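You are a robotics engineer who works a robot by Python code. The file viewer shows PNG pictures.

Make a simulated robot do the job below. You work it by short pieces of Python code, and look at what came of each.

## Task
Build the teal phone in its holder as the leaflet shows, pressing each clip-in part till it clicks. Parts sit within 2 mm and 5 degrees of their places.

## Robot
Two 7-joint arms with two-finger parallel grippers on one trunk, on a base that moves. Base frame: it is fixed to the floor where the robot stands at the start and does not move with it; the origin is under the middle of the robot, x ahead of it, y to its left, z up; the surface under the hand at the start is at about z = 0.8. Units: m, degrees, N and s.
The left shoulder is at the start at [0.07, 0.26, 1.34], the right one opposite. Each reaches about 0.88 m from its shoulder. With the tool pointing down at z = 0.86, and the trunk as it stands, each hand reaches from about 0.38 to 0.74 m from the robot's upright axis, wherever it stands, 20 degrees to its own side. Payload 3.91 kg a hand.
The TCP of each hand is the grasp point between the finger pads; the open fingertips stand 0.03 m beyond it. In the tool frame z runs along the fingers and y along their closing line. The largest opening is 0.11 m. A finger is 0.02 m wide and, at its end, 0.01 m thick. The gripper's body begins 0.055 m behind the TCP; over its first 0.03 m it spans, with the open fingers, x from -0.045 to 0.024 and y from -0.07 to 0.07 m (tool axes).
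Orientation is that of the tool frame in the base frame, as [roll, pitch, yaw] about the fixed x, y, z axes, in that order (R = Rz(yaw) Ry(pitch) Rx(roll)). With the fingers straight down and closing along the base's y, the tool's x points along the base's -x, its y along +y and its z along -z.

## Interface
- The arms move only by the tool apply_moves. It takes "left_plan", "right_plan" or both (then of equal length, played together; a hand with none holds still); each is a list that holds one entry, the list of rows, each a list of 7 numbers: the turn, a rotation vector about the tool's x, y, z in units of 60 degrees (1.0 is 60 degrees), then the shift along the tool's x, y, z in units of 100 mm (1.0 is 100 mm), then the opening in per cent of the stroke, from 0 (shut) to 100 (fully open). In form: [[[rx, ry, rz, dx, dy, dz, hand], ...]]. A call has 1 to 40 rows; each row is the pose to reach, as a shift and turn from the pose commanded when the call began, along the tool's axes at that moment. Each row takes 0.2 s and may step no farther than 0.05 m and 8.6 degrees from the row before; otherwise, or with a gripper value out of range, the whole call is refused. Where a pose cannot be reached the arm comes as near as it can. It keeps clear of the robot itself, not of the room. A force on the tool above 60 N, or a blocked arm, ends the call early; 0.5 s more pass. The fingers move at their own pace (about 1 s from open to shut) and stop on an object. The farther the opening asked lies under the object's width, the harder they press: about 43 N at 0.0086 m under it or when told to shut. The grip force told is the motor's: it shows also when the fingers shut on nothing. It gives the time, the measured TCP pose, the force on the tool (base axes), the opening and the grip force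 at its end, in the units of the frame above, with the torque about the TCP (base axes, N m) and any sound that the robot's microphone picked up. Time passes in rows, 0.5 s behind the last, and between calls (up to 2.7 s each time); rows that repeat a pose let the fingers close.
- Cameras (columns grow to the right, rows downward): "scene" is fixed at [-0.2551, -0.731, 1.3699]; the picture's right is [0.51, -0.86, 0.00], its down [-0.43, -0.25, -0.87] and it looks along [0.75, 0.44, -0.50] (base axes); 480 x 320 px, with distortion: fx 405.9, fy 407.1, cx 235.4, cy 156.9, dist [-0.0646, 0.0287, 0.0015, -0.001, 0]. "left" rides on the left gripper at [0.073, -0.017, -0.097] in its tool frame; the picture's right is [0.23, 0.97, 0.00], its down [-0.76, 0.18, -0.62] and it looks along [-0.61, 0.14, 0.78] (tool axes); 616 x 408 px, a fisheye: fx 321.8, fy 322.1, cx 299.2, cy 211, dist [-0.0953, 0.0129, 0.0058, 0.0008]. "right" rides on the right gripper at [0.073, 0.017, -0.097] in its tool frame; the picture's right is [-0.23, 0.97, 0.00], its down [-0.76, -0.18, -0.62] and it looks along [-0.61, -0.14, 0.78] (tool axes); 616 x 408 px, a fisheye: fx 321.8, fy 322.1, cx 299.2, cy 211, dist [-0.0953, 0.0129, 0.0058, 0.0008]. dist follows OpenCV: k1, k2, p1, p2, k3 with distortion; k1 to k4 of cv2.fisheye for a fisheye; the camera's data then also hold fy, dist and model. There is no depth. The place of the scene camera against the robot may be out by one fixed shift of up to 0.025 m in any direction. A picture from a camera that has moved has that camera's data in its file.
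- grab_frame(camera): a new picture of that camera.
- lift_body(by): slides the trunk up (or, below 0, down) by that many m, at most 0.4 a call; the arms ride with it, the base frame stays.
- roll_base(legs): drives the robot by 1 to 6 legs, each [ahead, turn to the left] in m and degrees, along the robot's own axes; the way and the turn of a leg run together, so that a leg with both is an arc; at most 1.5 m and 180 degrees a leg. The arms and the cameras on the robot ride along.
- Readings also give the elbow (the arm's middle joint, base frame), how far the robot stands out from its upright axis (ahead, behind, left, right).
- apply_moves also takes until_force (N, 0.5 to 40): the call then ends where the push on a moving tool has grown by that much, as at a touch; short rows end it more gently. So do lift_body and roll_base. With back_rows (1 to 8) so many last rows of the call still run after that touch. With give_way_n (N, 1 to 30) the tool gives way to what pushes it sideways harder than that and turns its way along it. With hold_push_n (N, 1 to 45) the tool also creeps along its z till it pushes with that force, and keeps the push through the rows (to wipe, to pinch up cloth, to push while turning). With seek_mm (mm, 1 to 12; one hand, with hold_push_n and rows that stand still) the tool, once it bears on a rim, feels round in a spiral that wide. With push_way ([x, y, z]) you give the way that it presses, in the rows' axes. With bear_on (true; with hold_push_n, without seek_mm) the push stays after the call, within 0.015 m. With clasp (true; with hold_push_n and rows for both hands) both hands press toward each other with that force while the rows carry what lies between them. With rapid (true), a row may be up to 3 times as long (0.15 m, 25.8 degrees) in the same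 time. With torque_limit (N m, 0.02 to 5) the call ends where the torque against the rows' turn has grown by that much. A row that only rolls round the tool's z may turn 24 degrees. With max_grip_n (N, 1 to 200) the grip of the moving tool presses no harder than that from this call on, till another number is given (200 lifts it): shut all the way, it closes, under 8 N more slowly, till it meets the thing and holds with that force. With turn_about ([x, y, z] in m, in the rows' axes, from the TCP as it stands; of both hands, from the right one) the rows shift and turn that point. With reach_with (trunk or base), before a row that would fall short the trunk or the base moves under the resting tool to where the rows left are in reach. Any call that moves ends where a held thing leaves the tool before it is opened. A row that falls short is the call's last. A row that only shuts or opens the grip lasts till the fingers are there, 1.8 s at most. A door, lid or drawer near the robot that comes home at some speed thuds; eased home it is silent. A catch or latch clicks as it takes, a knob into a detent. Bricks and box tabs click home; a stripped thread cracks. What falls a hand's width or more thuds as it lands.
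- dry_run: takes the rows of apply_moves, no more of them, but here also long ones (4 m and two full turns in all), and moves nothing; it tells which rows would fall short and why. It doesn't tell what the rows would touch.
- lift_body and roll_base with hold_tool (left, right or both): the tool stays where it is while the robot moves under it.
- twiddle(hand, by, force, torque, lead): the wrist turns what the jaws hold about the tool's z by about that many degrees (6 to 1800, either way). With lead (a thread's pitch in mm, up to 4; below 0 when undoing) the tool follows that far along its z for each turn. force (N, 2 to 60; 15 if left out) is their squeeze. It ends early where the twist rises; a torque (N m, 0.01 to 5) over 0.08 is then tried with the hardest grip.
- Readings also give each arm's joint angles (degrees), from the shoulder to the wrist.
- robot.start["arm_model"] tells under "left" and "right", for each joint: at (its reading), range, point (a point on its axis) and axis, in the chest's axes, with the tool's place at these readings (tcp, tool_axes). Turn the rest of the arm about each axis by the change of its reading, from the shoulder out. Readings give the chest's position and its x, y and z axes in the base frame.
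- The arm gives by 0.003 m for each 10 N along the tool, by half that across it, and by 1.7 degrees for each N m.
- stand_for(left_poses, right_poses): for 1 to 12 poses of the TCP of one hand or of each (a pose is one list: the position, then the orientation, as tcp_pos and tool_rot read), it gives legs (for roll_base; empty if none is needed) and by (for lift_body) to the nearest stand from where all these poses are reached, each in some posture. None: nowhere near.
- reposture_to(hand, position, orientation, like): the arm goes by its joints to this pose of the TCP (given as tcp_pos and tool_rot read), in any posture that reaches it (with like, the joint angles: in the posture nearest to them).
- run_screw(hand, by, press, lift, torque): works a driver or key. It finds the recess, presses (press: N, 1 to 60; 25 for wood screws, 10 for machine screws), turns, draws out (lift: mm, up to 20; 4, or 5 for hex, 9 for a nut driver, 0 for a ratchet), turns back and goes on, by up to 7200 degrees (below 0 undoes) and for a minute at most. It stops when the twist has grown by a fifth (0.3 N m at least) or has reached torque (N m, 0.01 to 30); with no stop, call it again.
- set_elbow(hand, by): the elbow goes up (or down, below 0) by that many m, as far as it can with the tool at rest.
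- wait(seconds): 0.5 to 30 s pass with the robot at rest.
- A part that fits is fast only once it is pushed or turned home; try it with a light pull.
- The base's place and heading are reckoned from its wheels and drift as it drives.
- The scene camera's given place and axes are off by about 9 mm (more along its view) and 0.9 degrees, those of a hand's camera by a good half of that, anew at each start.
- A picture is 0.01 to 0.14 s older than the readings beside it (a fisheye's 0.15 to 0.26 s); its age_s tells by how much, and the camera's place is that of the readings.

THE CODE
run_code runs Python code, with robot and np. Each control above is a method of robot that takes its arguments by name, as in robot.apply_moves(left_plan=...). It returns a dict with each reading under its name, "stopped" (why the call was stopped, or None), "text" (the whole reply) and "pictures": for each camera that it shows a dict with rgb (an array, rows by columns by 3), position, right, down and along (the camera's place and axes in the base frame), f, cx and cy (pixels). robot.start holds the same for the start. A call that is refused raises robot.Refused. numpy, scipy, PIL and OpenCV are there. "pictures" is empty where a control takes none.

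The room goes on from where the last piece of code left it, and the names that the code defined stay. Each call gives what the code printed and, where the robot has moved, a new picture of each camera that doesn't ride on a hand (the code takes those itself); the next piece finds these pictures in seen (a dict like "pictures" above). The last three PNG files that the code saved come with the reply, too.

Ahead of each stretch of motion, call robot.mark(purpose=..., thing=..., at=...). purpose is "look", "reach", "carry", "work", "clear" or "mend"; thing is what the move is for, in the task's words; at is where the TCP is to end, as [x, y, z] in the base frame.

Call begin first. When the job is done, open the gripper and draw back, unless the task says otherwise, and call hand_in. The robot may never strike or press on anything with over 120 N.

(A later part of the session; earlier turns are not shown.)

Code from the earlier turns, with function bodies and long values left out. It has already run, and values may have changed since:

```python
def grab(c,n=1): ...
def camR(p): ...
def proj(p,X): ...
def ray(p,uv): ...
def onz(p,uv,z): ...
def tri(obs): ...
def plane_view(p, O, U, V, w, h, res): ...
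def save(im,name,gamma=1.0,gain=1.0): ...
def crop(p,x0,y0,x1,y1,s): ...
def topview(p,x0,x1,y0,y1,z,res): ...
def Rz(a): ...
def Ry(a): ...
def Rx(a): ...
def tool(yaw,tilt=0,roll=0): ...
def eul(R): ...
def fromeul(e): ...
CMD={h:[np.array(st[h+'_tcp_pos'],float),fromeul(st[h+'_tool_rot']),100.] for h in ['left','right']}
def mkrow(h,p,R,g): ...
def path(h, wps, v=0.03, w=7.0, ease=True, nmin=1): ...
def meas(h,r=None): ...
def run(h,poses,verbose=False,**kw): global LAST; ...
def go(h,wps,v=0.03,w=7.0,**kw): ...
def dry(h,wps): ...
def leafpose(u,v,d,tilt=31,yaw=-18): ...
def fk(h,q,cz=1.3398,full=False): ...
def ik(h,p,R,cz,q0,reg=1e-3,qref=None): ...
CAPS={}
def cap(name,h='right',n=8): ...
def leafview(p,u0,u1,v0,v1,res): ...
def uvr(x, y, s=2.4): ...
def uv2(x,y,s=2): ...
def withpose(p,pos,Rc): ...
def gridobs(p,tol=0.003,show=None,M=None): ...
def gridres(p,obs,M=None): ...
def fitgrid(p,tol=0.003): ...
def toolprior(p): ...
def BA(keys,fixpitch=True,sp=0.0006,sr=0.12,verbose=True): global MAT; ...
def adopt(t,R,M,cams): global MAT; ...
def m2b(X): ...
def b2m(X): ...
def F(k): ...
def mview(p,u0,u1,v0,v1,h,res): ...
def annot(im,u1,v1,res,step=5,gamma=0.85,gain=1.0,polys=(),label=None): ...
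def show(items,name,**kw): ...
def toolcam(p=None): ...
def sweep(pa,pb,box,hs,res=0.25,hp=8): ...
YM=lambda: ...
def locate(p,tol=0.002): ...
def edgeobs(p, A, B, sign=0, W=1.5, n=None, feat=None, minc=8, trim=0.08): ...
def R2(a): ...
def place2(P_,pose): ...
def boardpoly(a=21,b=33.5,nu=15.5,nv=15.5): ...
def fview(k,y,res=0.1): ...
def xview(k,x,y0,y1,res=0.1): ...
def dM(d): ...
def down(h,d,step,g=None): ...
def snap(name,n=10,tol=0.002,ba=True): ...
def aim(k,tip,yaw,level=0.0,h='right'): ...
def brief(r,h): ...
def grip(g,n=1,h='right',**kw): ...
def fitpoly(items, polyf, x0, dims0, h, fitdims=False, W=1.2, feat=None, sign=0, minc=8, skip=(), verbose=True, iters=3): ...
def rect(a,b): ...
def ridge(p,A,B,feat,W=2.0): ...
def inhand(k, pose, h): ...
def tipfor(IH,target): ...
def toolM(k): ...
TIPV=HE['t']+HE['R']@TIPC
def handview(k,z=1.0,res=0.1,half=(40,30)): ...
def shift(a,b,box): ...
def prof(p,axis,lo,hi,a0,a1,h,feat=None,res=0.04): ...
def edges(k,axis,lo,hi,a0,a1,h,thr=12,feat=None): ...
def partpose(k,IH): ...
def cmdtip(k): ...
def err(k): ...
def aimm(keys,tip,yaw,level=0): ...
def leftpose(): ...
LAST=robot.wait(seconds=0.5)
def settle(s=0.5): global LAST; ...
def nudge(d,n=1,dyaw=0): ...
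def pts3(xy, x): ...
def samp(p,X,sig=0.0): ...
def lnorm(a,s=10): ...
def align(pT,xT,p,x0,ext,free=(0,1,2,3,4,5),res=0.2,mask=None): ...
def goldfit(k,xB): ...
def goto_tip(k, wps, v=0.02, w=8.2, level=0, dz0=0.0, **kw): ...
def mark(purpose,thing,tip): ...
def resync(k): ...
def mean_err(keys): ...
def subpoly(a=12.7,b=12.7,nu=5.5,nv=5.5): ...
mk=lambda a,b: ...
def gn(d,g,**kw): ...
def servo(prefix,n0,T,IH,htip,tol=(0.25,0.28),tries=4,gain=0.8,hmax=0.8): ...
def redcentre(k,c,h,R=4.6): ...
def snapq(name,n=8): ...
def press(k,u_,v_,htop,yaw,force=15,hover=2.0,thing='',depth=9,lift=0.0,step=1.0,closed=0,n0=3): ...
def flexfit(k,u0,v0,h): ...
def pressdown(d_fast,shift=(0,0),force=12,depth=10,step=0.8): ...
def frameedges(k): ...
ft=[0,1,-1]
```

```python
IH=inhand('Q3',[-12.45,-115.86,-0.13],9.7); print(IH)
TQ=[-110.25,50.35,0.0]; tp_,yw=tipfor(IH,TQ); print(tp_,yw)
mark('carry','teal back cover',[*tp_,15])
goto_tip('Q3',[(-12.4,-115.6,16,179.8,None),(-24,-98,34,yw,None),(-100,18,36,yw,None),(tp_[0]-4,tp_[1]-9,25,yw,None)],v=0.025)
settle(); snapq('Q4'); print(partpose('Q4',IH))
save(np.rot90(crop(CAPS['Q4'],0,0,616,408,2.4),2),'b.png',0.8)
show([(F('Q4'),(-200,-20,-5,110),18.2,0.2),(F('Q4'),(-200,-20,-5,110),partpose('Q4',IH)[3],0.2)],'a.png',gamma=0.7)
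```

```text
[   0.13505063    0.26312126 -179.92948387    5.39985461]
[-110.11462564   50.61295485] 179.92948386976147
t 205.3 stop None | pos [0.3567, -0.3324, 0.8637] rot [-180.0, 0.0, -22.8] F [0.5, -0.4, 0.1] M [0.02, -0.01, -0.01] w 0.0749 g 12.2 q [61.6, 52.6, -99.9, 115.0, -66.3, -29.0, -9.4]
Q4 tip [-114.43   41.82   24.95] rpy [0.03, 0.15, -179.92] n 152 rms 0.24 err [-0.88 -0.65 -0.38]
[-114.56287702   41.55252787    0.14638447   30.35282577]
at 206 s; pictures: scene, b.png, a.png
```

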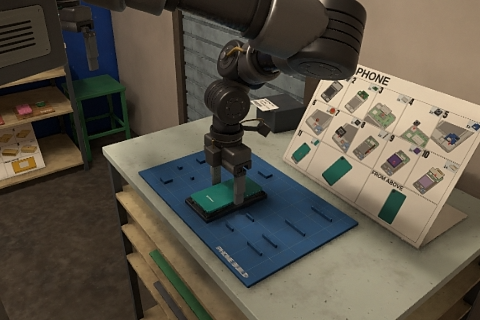

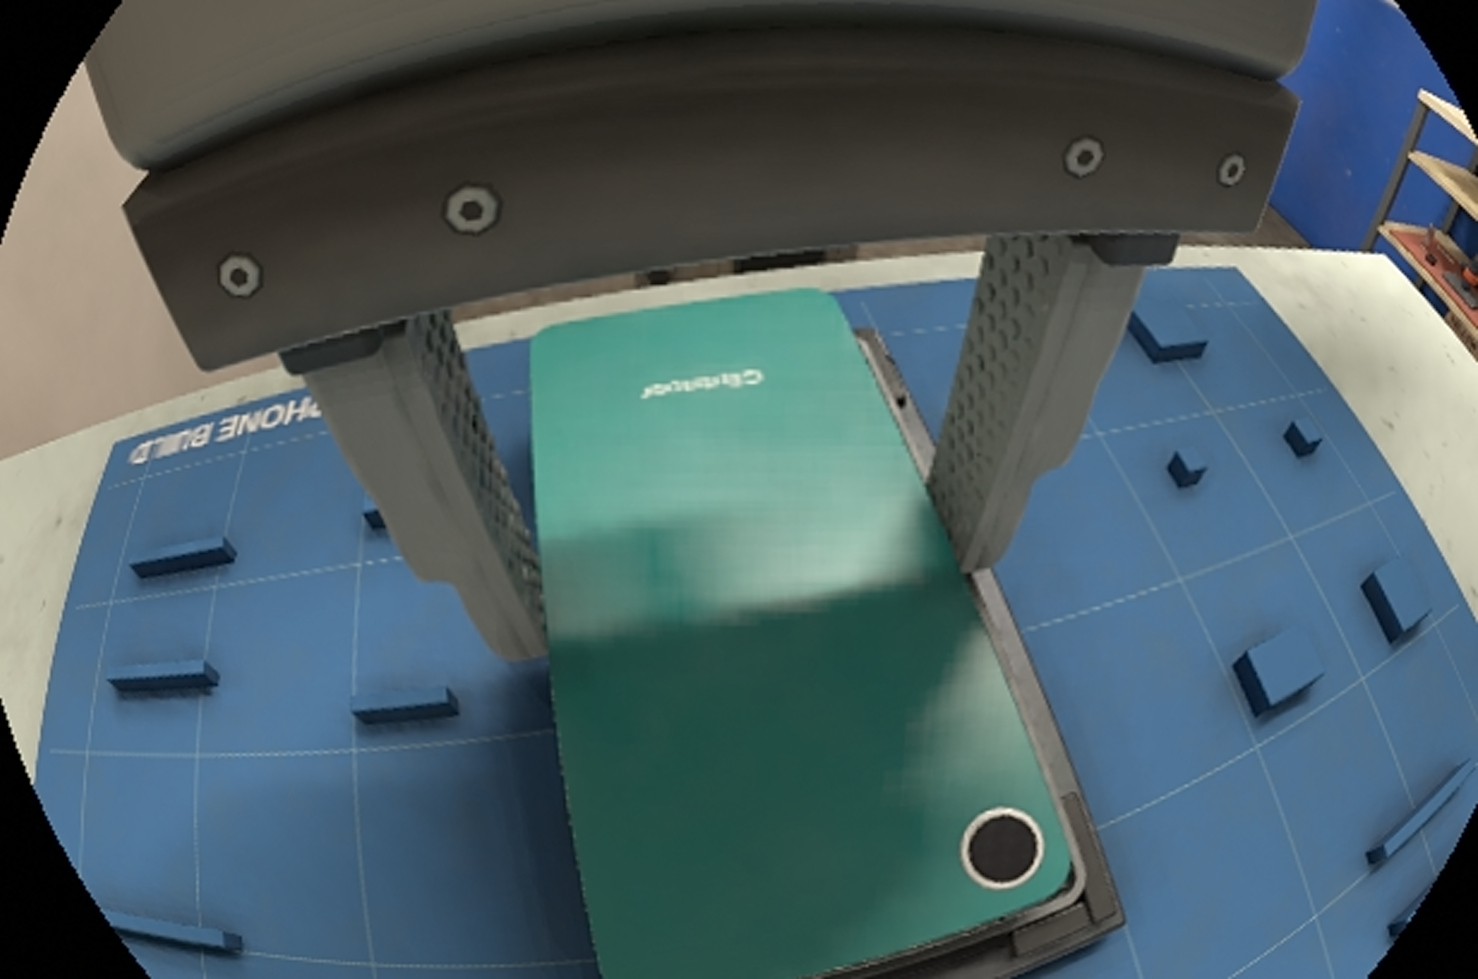

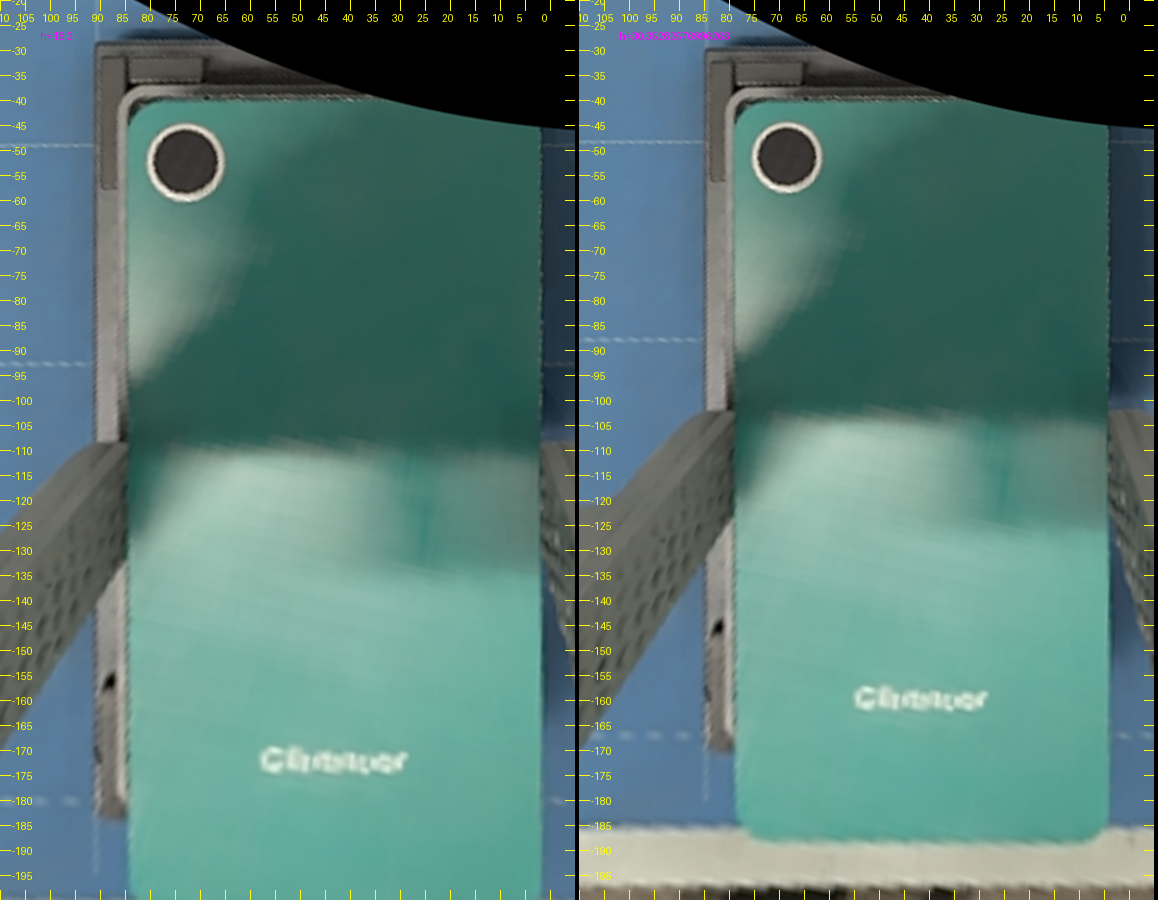

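```python
pp=partpose('Q4',IH)
fitpoly([F('Q4')],rect,pp[:3],[74.4,37.5],pp[3],True,feat=ft,W=2,minc=4)
fitpoly([F('Q4')],rect,pp[:3],[74.4,37.5],pp[3],True,feat=[-1,1,0],W=2,minc=4)
fitpoly([F('Q2')],rect,[-12.5,-115.2,0],[74.4,37.5],9.5,True,feat=[-1,1,0],W=2,minc=4)
for a in ((-56,-46),(-85,-62),(-155,-135),(-175,-162)):
    edges('Q4',1,82,94,*a,18.2,thr=8)
for a in ((70,78),(55,66),(42,52)):
    edges('Q4',0,-42,-28,*a,18.2,thr=8)
print()
frameedges('P9')
for a in ((70,78),(55,66),(20,30)):
    edges('P9',0,-42,-28,*a,18.2,thr=8);edges('P9',0,-188,-178,*a,18.2,thr=8)
for a in ((-56,-46),(-85,-62),(-155,-135),(-175,-162)):
    edges('P9',1,82,94,*a,18.2,thr=8)
```

```text
pose [-114.43   41.47    0.12] dims [74.53 37.42] edges [(np.int64(0), 11, 0.04), (np.int64(1), 22, 0.01), (np.int64(3), 44, -0.01)]
pose [-114.32   41.62    0.17] dims [74.17 37.43] edges [(np.int64(0), 12, -0.0), (np.int64(1), 49, -0.01), (np.int64(2), 24, 0.01), (np.int64(3), 49, -0.0)]
pose [ -12.62 -114.95   -0.04] dims [74.28 37.53] edges [(np.int64(0), 13, 0.01), (np.int64(1), 47, -0.01), (np.int64(2), 25, -0.01), (np.int64(3), 49, -0.0)]
Q4 v @-56..-46 h18.2 cam(26,146): [(85.08, 30), (86.55, -66), (89.32, -12), (90.05, 32), (90.75, -19), (91.48, 26)]
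Q4 v @-85..-62 h18.2 cam(26,146): [(84.31, -35), (85.18, 25), (86.25, -17), (90.65, -51), (91.57, 26)]
Q4 v @-155..-135 h18.2 cam(26,146): [(84.05, -32), (85.18, 43), (86.65, -29), (90.54, -32)]
Q4 v @-175..-162 h18.2 cam(26,146): [(84.0, -25), (85.18, 41), (86.61, -48), (89.58, -13), (91.61, 16)]
Q4 u @70..78 h18.2 cam(-42,146): [(-40.29, -40), (-39.17, 37), (-37.84, 14), (-36.97, -91), (-36.17, 37), (-34.88, 11), (-31.69, -21), (-29.96, 16), (-29.06, -29), (-28.48, 9)]
Q4 u @55..66 h18.2 cam(-42,146): [(-40.07, -38), (-39.37, 18), (-38.79, -52), (-37.62, 13), (-36.9, -39), (-33.34, 20), (-29.84, -16)]
Q4 u @42..52 h18.2 cam(-42,146): [(-39.91, -28), (-39.36, 21), (-38.81, -64), (-37.63, 15), (-36.93, -31)]

P9 v @-145..-120 h18.2 cam(121,139): [(83.77, -52), (84.65, 95), (86.49, -99), (87.77, -17), (88.67, 39)]
P9 v @-110..-88 h18.2 cam(121,139): [(83.76, -81), (84.6, 104), (86.5, -113), (87.79, -25), (88.66, 61)]
P9 v @-78..-58 h18.2 cam(121,139): [(84.09, -151), (84.9, 66), (86.5, -109), (87.83, -20), (88.67, 47)]
P9 u @70..80 h18.2 cam(-46,139): [(-41.67, -37), (-38.96, 107), (-36.95, -139), (-35.99, 20)]
P9 u @60..78 h18.2 cam(-46,139): [(-183.13, 61), (-181.15, -95), (-179.35, 34)]
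P9 u @74..82 h18 cam(-46,139): [(-84.7, -204), (-83.4, 139), (-81.81, -99), (-80.87, 181)]
P9 v @-150..-135 h18.2 cam(121,139): [(12.44, -22), (14.52, 68), (16.48, -67), (18.45, 71), (21.19, -15)]
P9 u @70..78 h18.2 cam(-46,139): [(-41.65, -32), (-38.96, 102), (-36.94, -138), (-35.94, 17), (-31.31, 8), (-29.49, -12), (-28.87, 9), (-28.25, -27)]
P9 u @70..78 h18.2 cam(-46,139): [(-184.7, -10), (-183.1, 66), (-181.13, -101), (-179.32, 41)]
P9 u @55..66 h18.2 cam(-46,139): [(-39.46, -92), (-38.6, 24), (-36.87, -125), (-35.53, 15), (-29.51, -9), (-28.28, -20)]
P9 u @55..66 h18.2 cam(-46,139): [(-183.21, 52), (-181.17, -86), (-179.3, 30)]
P9 u @20..30 h18.2 cam(-46,139): [(-39.34, -42), (-36.81, -62), (-31.9, 8), (-31.0, -8), (-29.08, 13), (-28.31, -18)]
P9 u @20..30 h18.2 cam(-46,139): [(-183.18, 48), (-181.1, -76), (-179.07, 12)]
P9 v @-56..-46 h18.2 cam(121,139): [(82.15, -42), (83.63, -36), (84.59, 116), (86.5, -133), (87.75, -18), (88.56, 40), (92.4, 8), (93.15, -46)]
P9 v @-85..-62 h18.2 cam(121,139): [(84.04, -124), (84.88, 64), (86.5, -110), (87.81, -21), (88.67, 53)]
P9 v @-155..-135 h18.2 cam(121,139): [(83.73, -45), (84.64, 88), (86.48, -92), (86.55, -18), (88.67, 27)]
P9 v @-175..-162 h18.2 cam(121,139): [(83.6, -19), (84.58, 102), (86.48, -105), (88.61, 32), (92.32, 15), (93.19, -50)]
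at 206 s; pictures: none, as the robot has not moved
```

```python
IH=inhand('Q4',[-114.38,41.56,0.15],30.35); TQ=[-110.05,50.45,0.0]; tp_,yw=tipfor(IH,TQ); print(IH,tp_,yw)
mark('carry','teal back cover',[*tp_,15])
goto_tip('Q4',[(tp_[0]-0.8,tp_[1]-1.5,23,yw,None),(tp_[0],tp_[1],20,yw,None)],v=0.006,until_force=4)
settle(); snapq('Q5'); pp=partpose('Q5',IH); print(pp)
fitpoly([F('Q5')],rect,pp[:3],[74.4,37.5],pp[3],True,feat=[-1,1,0],W=2,minc=4)
save(np.rot90(crop(CAPS['Q5'],0,0,616,408,2.4),2),'b.png',0.8)
```

```text
[ -0.04783613   0.25589129 180.07413166   5.39702884] [-110.09750501   50.70595297] -180.07413165883438
t 207.1 stop None | pos [0.3655, -0.3266, 0.8577] rot [-179.9, 0.1, -22.8] F [-0.1, 0.1, 0.4] M [0.0, -0.01, 0.02] w 0.0749 g 12.3 q [61.4, 51.0, -99.7, 113.1, -66.0, -28.6, -9.8]
Q5 tip [-109.6    51.02   19.67] rpy [0.02, 0.12, -179.93] n 152 rms 0.24 err [-0.39 -0.34 -0.71]
[-109.5564301    50.76067895    0.14183994   25.07040824]
pose [-109.57   50.72    0.19] dims [74.32 37.38] edges [(np.int64(0), 12, -0.01), (np.int64(1), 44, -0.01), (np.int64(2), 24, 0.01), (np.int64(3), 49, 0.0)]
at 208 s; pictures: scene, b.png
```

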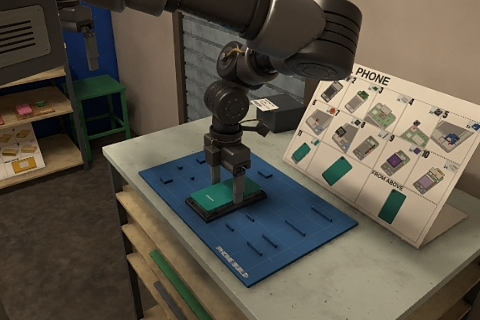

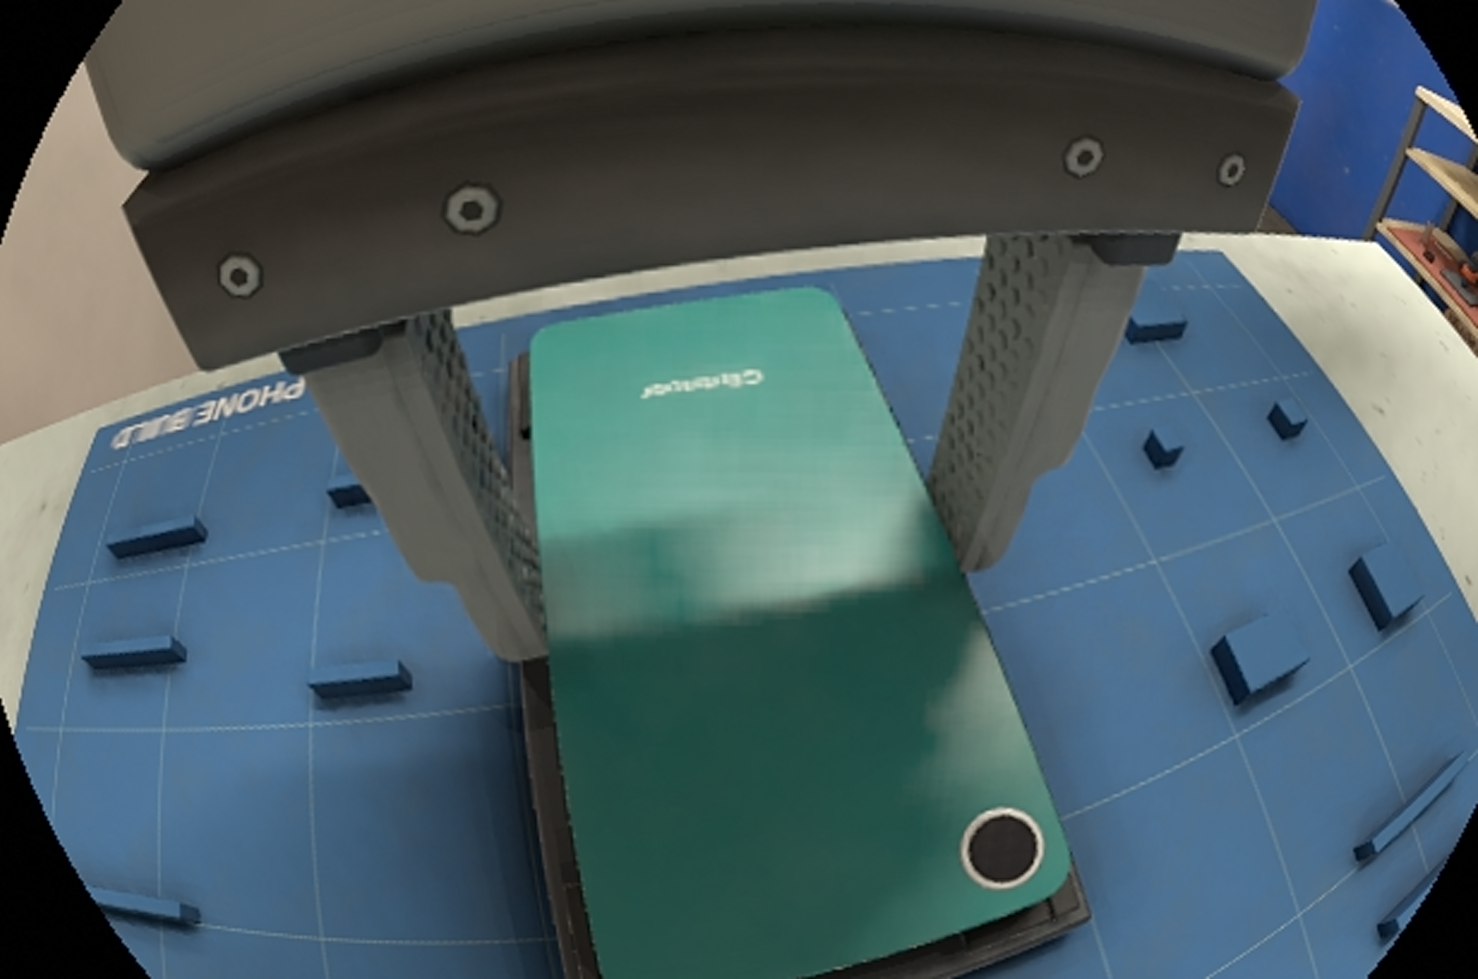

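```python
nudge([-0.45,-0.28,-1.4],dyaw=-0.17); snapq('Q6'); pp=partpose('Q6',IH); print(pp)
fitpoly([F('Q6')],rect,pp[:3],[74.4,37.5],pp[3],True,feat=[-1,1,0],W=2,minc=4)
```

```text
t 208.1 stop None | pos [0.3648, -0.3273, 0.8564] rot [-179.9, 0.1, -22.8] F [0.4, -0.7, -0.5] M [-0.01, -0.01, 0.02] w 0.0749 g 12.0 q [61.2, 51.1, -99.7, 113.0, -65.8, -28.7, -10.0]
   after wait [0.3648, -0.3274, 0.8565] [-0.23, -0.05, -0.54]
Q6 tip [-110.04   50.09   18.44] rpy [0.03, 0.13, -179.94] n 152 rms 0.24 err [-0.38 -0.99 -0.55]
[-109.9941765    49.83039376    0.13403719   23.83236148]
pose [-110.01   49.83    0.17] dims [74.32 37.42] edges [(np.int64(0), 12, -0.01), (np.int64(1), 49, 0.0), (np.int64(2), 24, 0.0), (np.int64(3), 49, -0.0)]
at 209 s; pictures: scene
```

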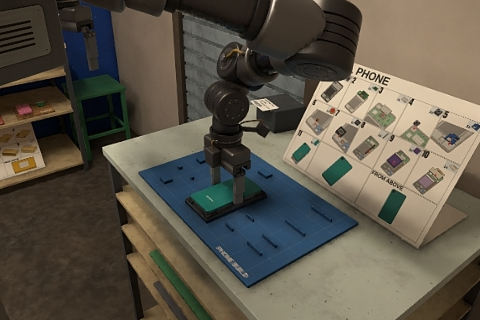

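```python
nudge([0,0.55,-0.5],dyaw=-0.12); snapq('Q7'); pp=partpose('Q7',IH); print(pp)
fitpoly([F('Q7')],rect,pp[:3],[74.4,37.5],pp[3],True,feat=[-1,1,0],W=2,minc=4)
```

```text
t 209.0 stop None | pos [0.3648, -0.3262, 0.8566] rot [-179.9, 0.1, -23.3] F [-0.1, 0.1, 0.0] M [0.02, 0.01, 0.0] w 0.0749 g 11.6 q [61.2, 50.9, -99.7, 112.9, -65.9, -28.7, -9.4]
   after wait [0.3647, -0.3262, 0.8565] [0.24, -0.21, -0.23]
Q7 tip [-110.08   51.31   18.19] rpy [0.02, 0.14, 179.56] n 149 rms 0.24 err [-0.42 -0.31 -0.29]
[-110.037461     51.05129838   -0.36284879   23.58756355]
pose [-110.04   51.     -0.33] dims [74.3  37.37] edges [(np.int64(0), 12, -0.01), (np.int64(1), 49, -0.02), (np.int64(2), 24, -0.0), (np.int64(3), 49, -0.0)]
at 210 s; pictures: scene
```

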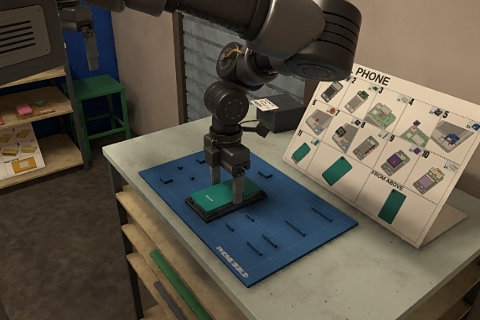

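```python
p,R,g=CMD['right']; R2_=Rz(0.28)@R; P1=p+R@TIPV-R2_@TIPV+dM([0,-0.3,-0.6])
run('right',[(P1,R2_,g)],until_force=3); settle(); brief(LAST,'right'); snapq('Q8'); pp=partpose('Q8',IH); print(pp)
fitpoly([F('Q8')],rect,pp[:3],[74.4,37.5],pp[3],True,feat=[-1,1,0],W=2,minc=4)
```

```text
t 210.1 stop None | pos [0.3648, -0.3274, 0.8558] rot [-179.8, 0.0, -22.8] F [0.0, 0.3, 0.0] M [-0.01, -0.01, 0.03] w 0.0749 g 11.6 q [61.1, 51.1, -99.7, 112.9, -65.8, -28.8, -10.0]
t 210.6 stop None | pos [0.3648, -0.3274, 0.8559] rot [-179.8, 0.0, -22.8] F [-0.4, -0.4, -0.6] M [0.02, -0.02, 0.03] w 0.0749 g 12.2 q [61.1, 51.1, -99.7, 112.9, -65.8, -28.8, -10.0]
   extra {'left_mean force': [0.04, 0.06, -0.03], 'right_mean force': [0.2, 0.38, 0.01]}
Q8 tip [-110.6    50.55   17.9 ] rpy [0.01, 0.1, -179.93] n 150 rms 0.24 err [-0.94 -0.78  0.02]
[-110.5523769    50.29026959    0.13950711   23.30188221]
pose [-110.59   50.28    0.16] dims [74.34 37.41] edges [(np.int64(0), 12, -0.0), (np.int64(1), 49, -0.01), (np.int64(2), 24, 0.0), (np.int64(3), 49, -0.0)]
at 211 s; pictures: scene
```

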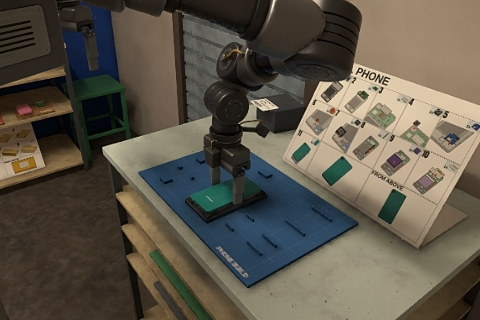

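```python
p,R,g=CMD['right']; P1=p+dM([0.5,0.2,-0.5])
run('right',[(P1+dM([0,0,-0.7*i]),R,g) for i in range(8)],until_force=3); settle(); brief(LAST,'right'); snapq('Q9'); pp=partpose('Q9',IH); print(pp)
fitpoly([F('Q9')],rect,pp[:3],[74.4,37.5],pp[3],True,feat=[-1,1,0],W=2,minc=4)
save(np.rot90(crop(CAPS['Q9'],0,0,616,408,2.4),2),'b.png',0.8)
```

```text
t 212.3 stop stopped in row 6 (right hand): the force on the tool changed by as much as was asked; the commanded pose now lies on the row's line, as far along as the tool got | pos [0.3654, -0.3279, 0.8529] rot [-179.8, 0.0, -22.9] F [0.4, -0.7, 0.0] M [0.03, 0.04, -0.07] w 0.0749 g 11.9 q [60.8, 50.9, -99.6, 112.3, -65.3, -28.8, -10.6]
   extra {'heard': 'snap'}
t 212.8 stop None | pos [0.3654, -0.3279, 0.8529] rot [-179.8, 0.1, -22.9] F [-1.1, -0.7, -1.2] M [0.02, 0.02, -0.06] w 0.0749 g 11.3 q [60.8, 50.9, -99.7, 112.3, -65.3, -28.8, -10.6]
   extra {'left_mean force': [-0.04, 0.16, 0.12], 'right_mean force': [-0.07, -0.25, -0.63]}
Q9 tip [-109.73   50.72   14.74] rpy [-0.0, 0.05, 179.99] n 148 rms 0.24 err [-1.04  0.54 -0.13]
[-109.68540153   50.46134331    0.06154812   20.13577728]
pose [-109.78   50.49    0.08] dims [74.39 37.45] edges [(np.int64(0), 12, -0.01), (np.int64(1), 49, 0.01), (np.int64(2), 24, 0.03), (np.int64(3), 49, -0.0)]
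at 213 s; pictures: scene, b.png
```

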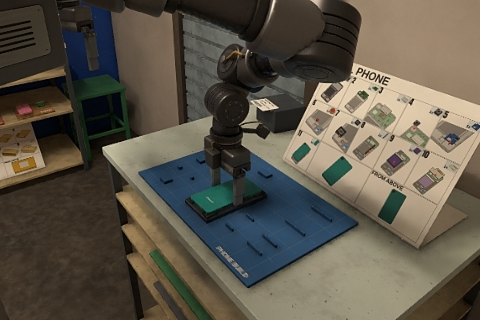

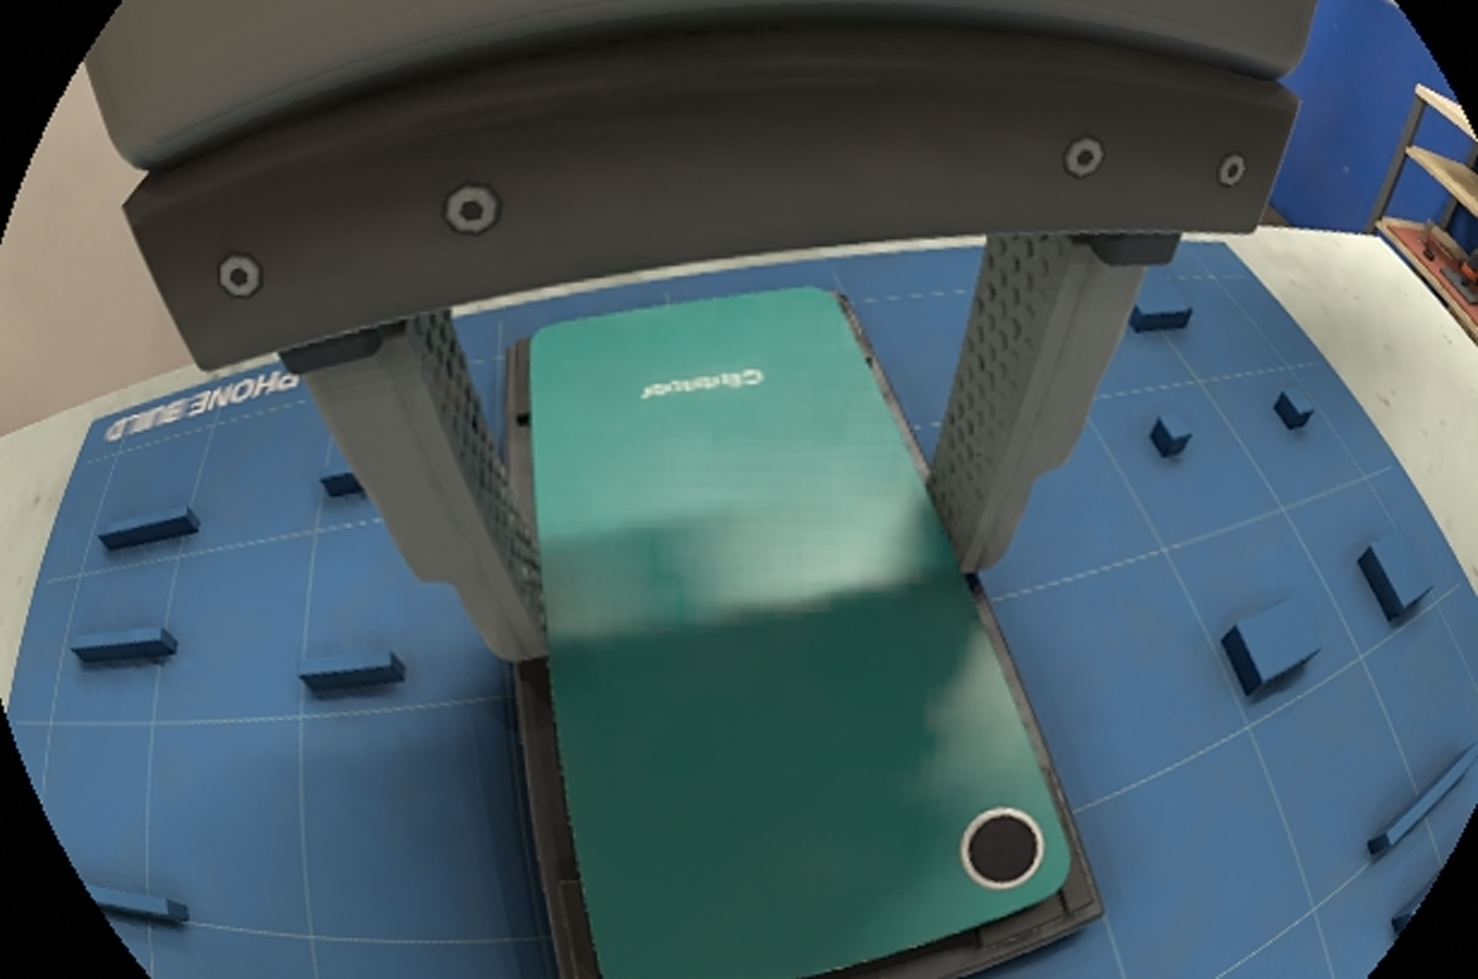

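```python
mark('work','teal back cover',[-109.8,50.7,14])
p,R,g=CMD['right']
run('right',[(p+dM([0,0,-0.8*(i+1)]),R,g) for i in range(8)],until_force=12); settle(); brief(LAST,'right'); snapq('Q10'); pp=partpose('Q10',IH); print(pp)
for h in (19.2,19.7,20.2): fitpoly([F('Q10')],rect,pp[:3],[74.4,37.5],h,True,feat=[-1,1,0],W=2,minc=4)
```

```text
t 214.9 stop stopped in row 8 (right hand): the force on the tool changed by as much as was asked; the commanded pose now lies on the row's line, as far along as the tool got | pos [0.3653, -0.328, 0.8524] rot [-179.7, 0.0, -22.8] F [-0.4, -0.6, 1.0] M [0.05, 0.0, 0.03] w 0.0749 g 12.4 q [60.6, 51.0, -99.5, 112.2, -65.2, -28.9, -10.9]
t 215.4 stop None | pos [0.3654, -0.328, 0.8524] rot [-179.7, 0.0, -22.8] F [-1.1, 0.0, 0.8] M [0.06, 0.0, -0.01] w 0.0749 g 11.5 q [60.6, 51.0, -99.6, 112.2, -65.2, -28.9, -10.9]
   extra {'left_mean force': [-0.16, -0.19, -0.03], 'right_mean force': [-0.42, -0.98, 0.47]}
Q10 tip [-109.72   50.65   14.23] rpy [-0.08, 0.12, -179.95] n 148 rms 0.24 err [-0.97  0.6  -0.13]
[-109.67420474   50.39646898    0.12046618   19.63082533]
pose [-110.16   50.59    0.1 ] dims [74.82 37.7 ] edges [(np.int64(0), 12, 0.01), (np.int64(1), 49, 0.0), (np.int64(2), 25, -0.0), (np.int64(3), 49, -0.01)]
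pose [-109.85   50.52    0.1 ] dims [74.5  37.54] edges [(np.int64(0), 12, 0.01), (np.int64(1), 49, 0.0), (np.int64(2), 25, -0.0), (np.int64(3), 49, -0.01)]
pose [-109.53   50.45    0.1 ] dims [74.18 37.38] edges [(np.int64(0), 12, -0.0), (np.int64(1), 49, 0.0), (np.int64(2), 24, 0.0), (np.int64(3), 49, -0.01)]
at 215 s; pictures: scene
```

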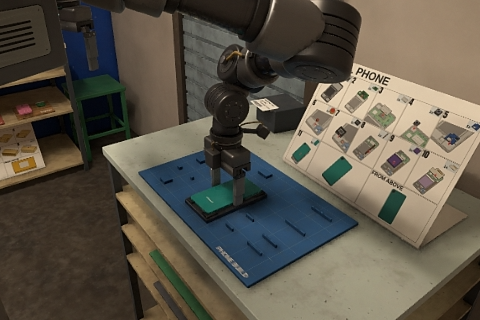

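```python
mark('work','teal back cover',[-109.8,50.7,16.2])
sc0=grab('scene',12)
p,R,g=CMD['right']
run('right',[(p+dM([0,0,1.1*(i+1)]),R,g) for i in range(2)],until_force=6); settle(2.0); brief(LAST,'right'); snapq('Q11'); pp=partpose('Q11',IH); print(pp)
sc1=grab('scene',12)
save(np.vstack([crop(sc0,175,170,285,230,10),crop(sc1,175,170,285,230,10)]),'a.png',0.6)
show([(F('Q10'),(-70,-22,0,105),15,0.14),(F('Q11'),(-70,-22,0,105),15,0.14)],'b.png',gamma=0.55)
```

```text
t 216.1 stop None | pos [0.3651, -0.3276, 0.8531] rot [179.9, 0.0, -22.8] F [-1.0, -1.6, -2.5] M [-0.12, 0.03, -0.02] w 0.0749 g 11.4 q [60.8, 50.8, -99.6, 112.4, -65.7, -28.9, -10.2]
t 218.1 stop None | pos [0.3651, -0.3276, 0.8533] rot [179.8, 0.0, -22.8] F [-0.6, -3.6, -2.0] M [-0.13, 0.04, 0.0] w 0.0749 g 11.3 q [60.8, 50.6, -99.6, 112.4, -65.9, -28.9, -10.1]
   extra {'left_mean force': [-0.09, -0.23, 0.21], 'right_mean force': [-1.16, -2.52, -2.55]}
Q11 tip [-110.09   50.75   15.2 ] rpy [0.27, 0.1, -179.97] n 149 rms 0.24 err [-1.34  0.7  -1.37]
[-110.04003115   50.49318893    0.10107336   20.59336991]
at 218 s; pictures: scene, a.png, b.png
```

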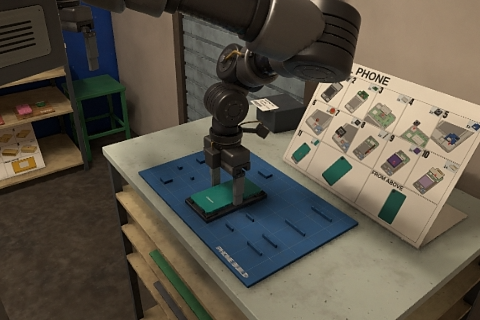

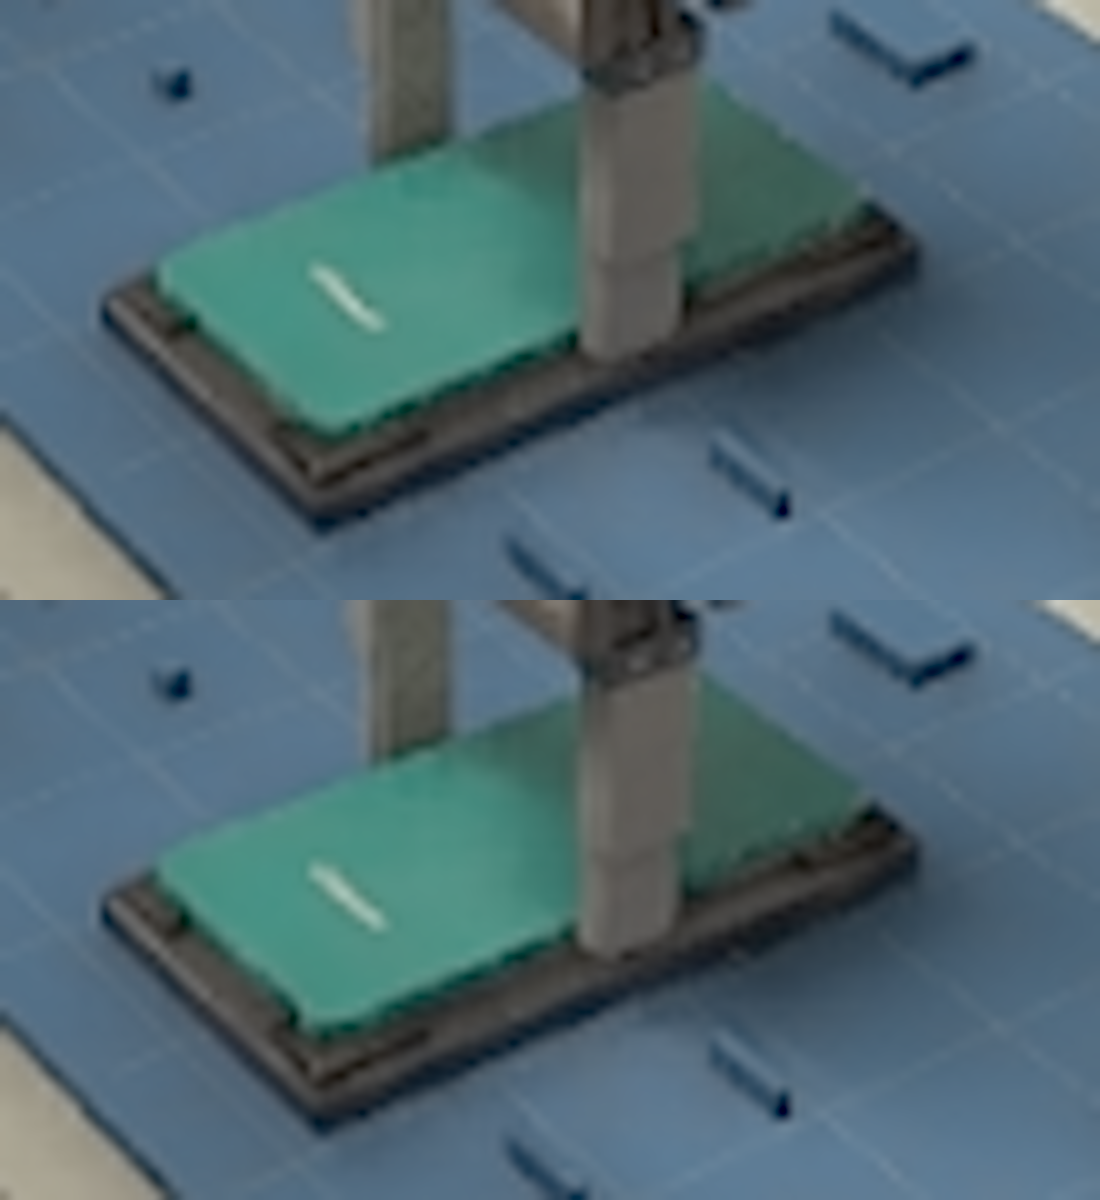

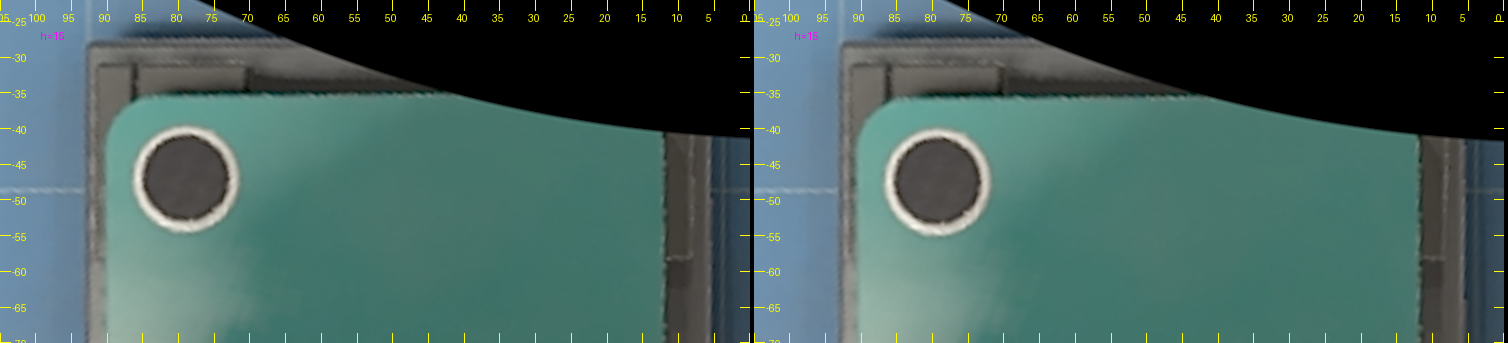

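```python
mark('work','teal back cover',[-109.8,50.7,14.2])
p,R,g=CMD['right']
run('right',[(p+dM([0,-0.3,-1.0-0.7*i]),R,g) for i in range(8)],until_force=6); settle(); brief(LAST,'right'); snapq('Q12'); print(partpose('Q12',IH))
```

```text
t 220.1 stop stopped in row 7 (right hand): the force on the tool changed by as much as was asked; the commanded pose now lies on the row's line, as far along as the tool got | pos [0.3653, -0.3279, 0.8524] rot [-179.8, 0.0, -22.8] F [-0.6, -0.2, 0.4] M [0.06, -0.03, -0.02] w 0.0749 g 12.2 q [60.5, 51.0, -99.4, 112.2, -65.2, -28.9, -10.9]
t 220.6 stop None | pos [0.3653, -0.3279, 0.8524] rot [-179.8, 0.0, -22.8] F [-1.5, 0.0, 0.6] M [0.06, 0.01, -0.03] w 0.0749 g 11.9 q [60.5, 51.0, -99.4, 112.2, -65.2, -28.9, -10.9]
   extra {'left_mean force': [-0.25, -0.07, 0.28], 'right_mean force': [-0.71, -0.3, 0.93]}
Q12 tip [-109.83   50.64   14.22] rpy [-0.1, 0.14, -179.96] n 150 rms 0.25 err [-1.04  0.5  -0.14]
[-109.78528477   50.38290591    0.1171207    19.61907305]
at 221 s; pictures: scene
```

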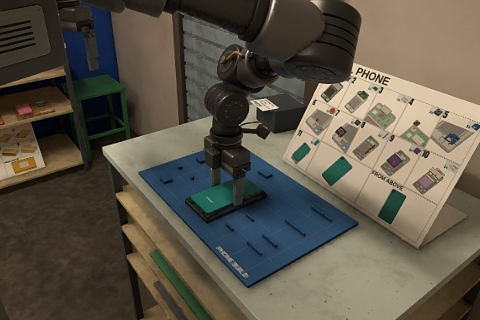

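```python
mark('clear','teal back cover',[-125,45,130])
p,R,g=CMD['right']
poses=[(p,R,84/1.1)]+[(p+dM(d),R,o) for d,o in (([0,0,4],82),([0,0,16],90),([-2,-1,38],100),([-6,-2,66],100),([-11,-4,94],100),([-15,-5,115],100))]
run('right',poses); settle(); snapq('Q13')
for h in (19.2,19.7,20.2): fitpoly([F('Q13')],rect,[-109.9,50.4,0.1],[74.4,37.5],h,True,feat=[-1,1,0],W=2,minc=4)
save(np.rot90(crop(CAPS['Q13'],0,0,616,408,2.4),2),'b.png',0.8)
sc2=grab('scene',12); save(crop(sc2,175,170,285,230,10),'a.png',0.6)
```

```text
t 222.6 stop None | pos [0.3499, -0.3265, 0.9678] rot [-179.9, -0.1, -22.9] F [-0.5, 0.0, 0.5] M [-0.01, -0.04, 0.03] w 0.1097 g 0.1 q [84.4, 53.2, -111.2, 132.1, -72.5, -19.6, 9.3]
Q13 tip [-124.01   45.24  129.11] rpy [0.04, 0.08, 179.98] n 178 rms 0.19 err [-0.22  0.1  -0.25]
pose [-109.95   50.47   -0.01] dims [74.45 37.76] edges [(np.int64(1), 49, 0.0), (np.int64(2), 25, 0.01), (np.int64(3), 45, -0.0)]
pose [-109.81   50.43   -0.01] dims [74.31 37.68] edges [(np.int64(1), 49, 0.0), (np.int64(2), 25, 0.01), (np.int64(3), 45, -0.0)]
pose [-109.66   50.38   -0.01] dims [74.16 37.6 ] edges [(np.int64(1), 49, 0.0), (np.int64(2), 25, 0.01), (np.int64(3), 45, -0.0)]
at 223 s; pictures: scene, b.png, a.png
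```

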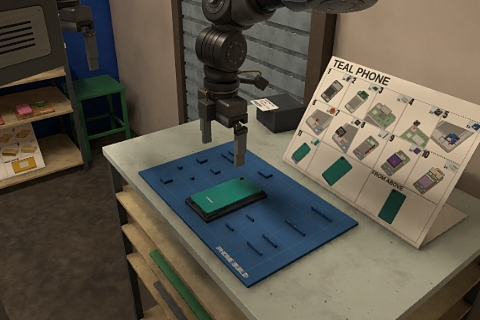

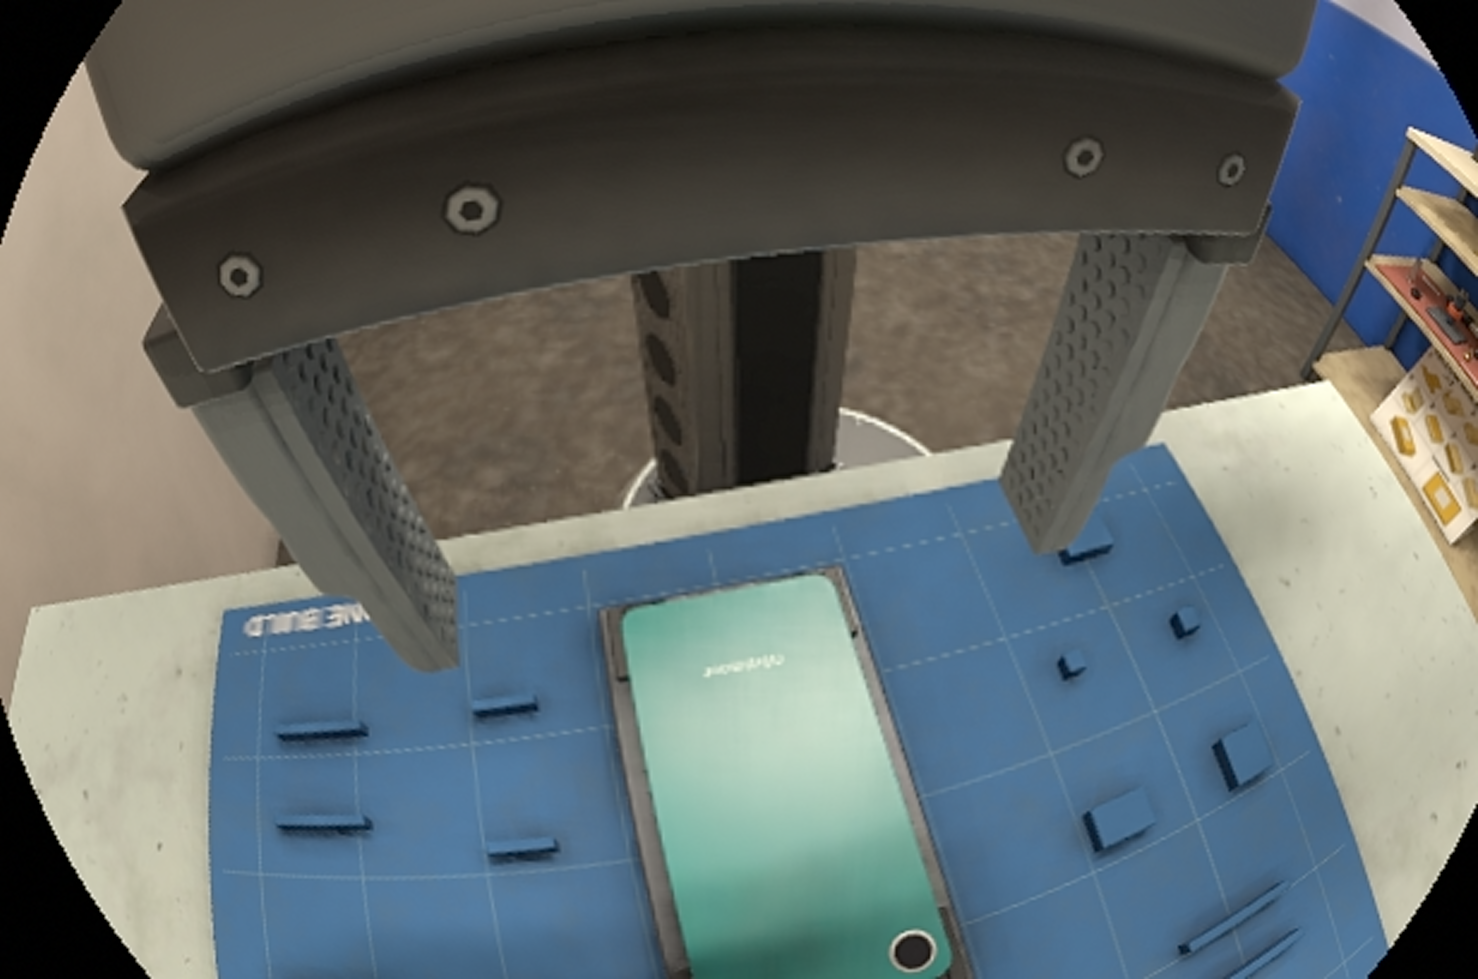

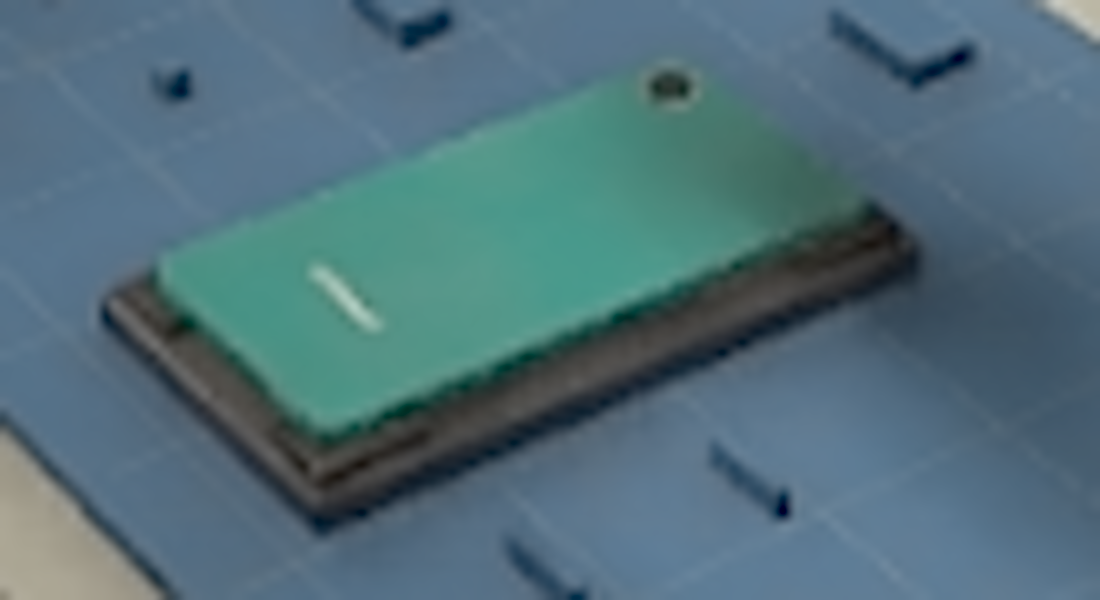

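```python
hs=np.arange(16,24,0.1)
print('logo end',sweep(F('Q12'),F('Q13'),(-162,-149,34,67),hs),'camera end',sweep(F('Q12'),F('Q13'),(-55,-39,68,85),hs))
for k in ('Q12','Q13'):
    for a in ((-175,-155),(-75,-50)): edges(k,1,8,18,*a,19.7,thr=6,feat=[-1,1,0]); edges(k,1,83,93,*a,19.7,thr=6,feat=[-1,1,0])
print(LAST['left_tcp_pos'],LAST['left_gripper_width'],LAST['right_tcp_pos'],LAST['right_gripper_width'])
save(np.vstack([crop(robot.start['pictures']['scene'],0,0,480,320,1.6),crop(sc2,0,0,480,320,1.6)]),'a.png',0.8)
```

```text
logo end (20.1, 0.788) camera end (20.6, 0.918)
Q12 v @-175..-155 h19.7 cam(34,136): [(12.9, 44)]
Q12 v @-175..-155 h19.7 cam(34,136): [(87.94, -34), (90.93, 16)]
Q12 v @-75..-50 h19.7 cam(34,136): [(13.02, 30)]
Q12 v @-75..-50 h19.7 cam(34,136): [(88.17, -28), (90.84, 18)]
Q13 v @-175..-155 h19.7 cam(29,251): [(12.69, 24)]
Q13 v @-175..-155 h19.7 cam(29,251): [(88.18, -14), (92.42, 10)]
Q13 v @-75..-50 h19.7 cam(29,251): [(12.87, 22)]
Q13 v @-75..-50 h19.7 cam(29,251): [(87.97, -25), (92.5, 10)]
[0.311, 0.0465, 1.1055] 0.11 [0.3503, -0.3266, 0.9673] 0.1097
at 223 s; pictures: a.png
```

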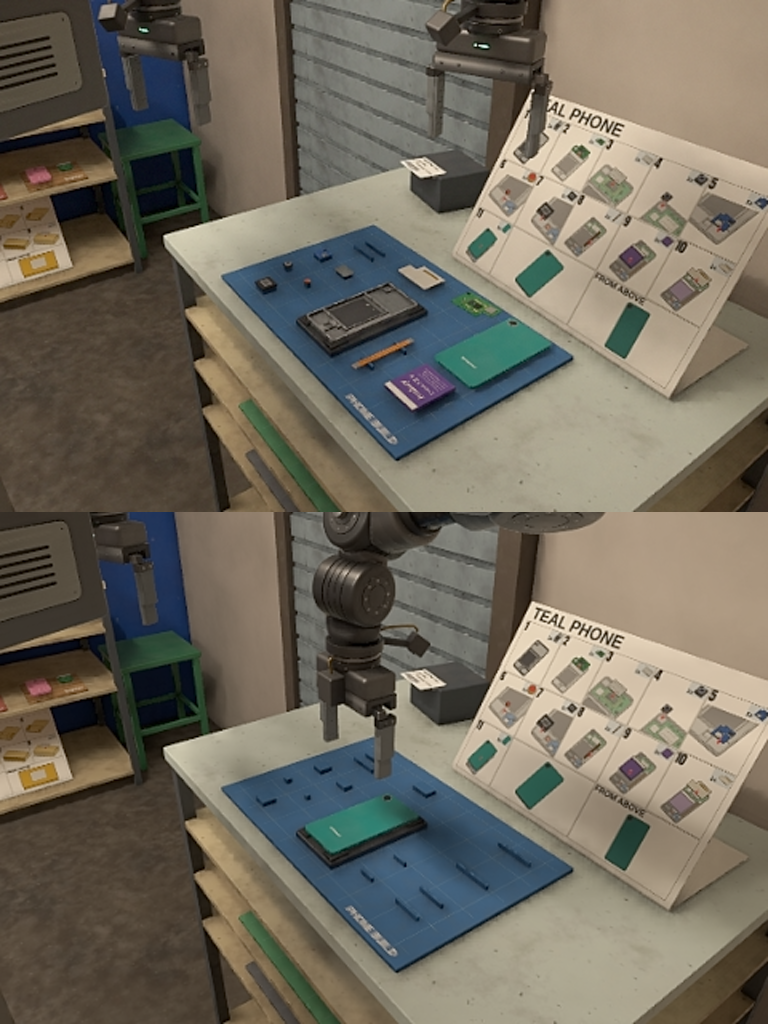

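Request:
hand_in()

```text
Handed in.
```

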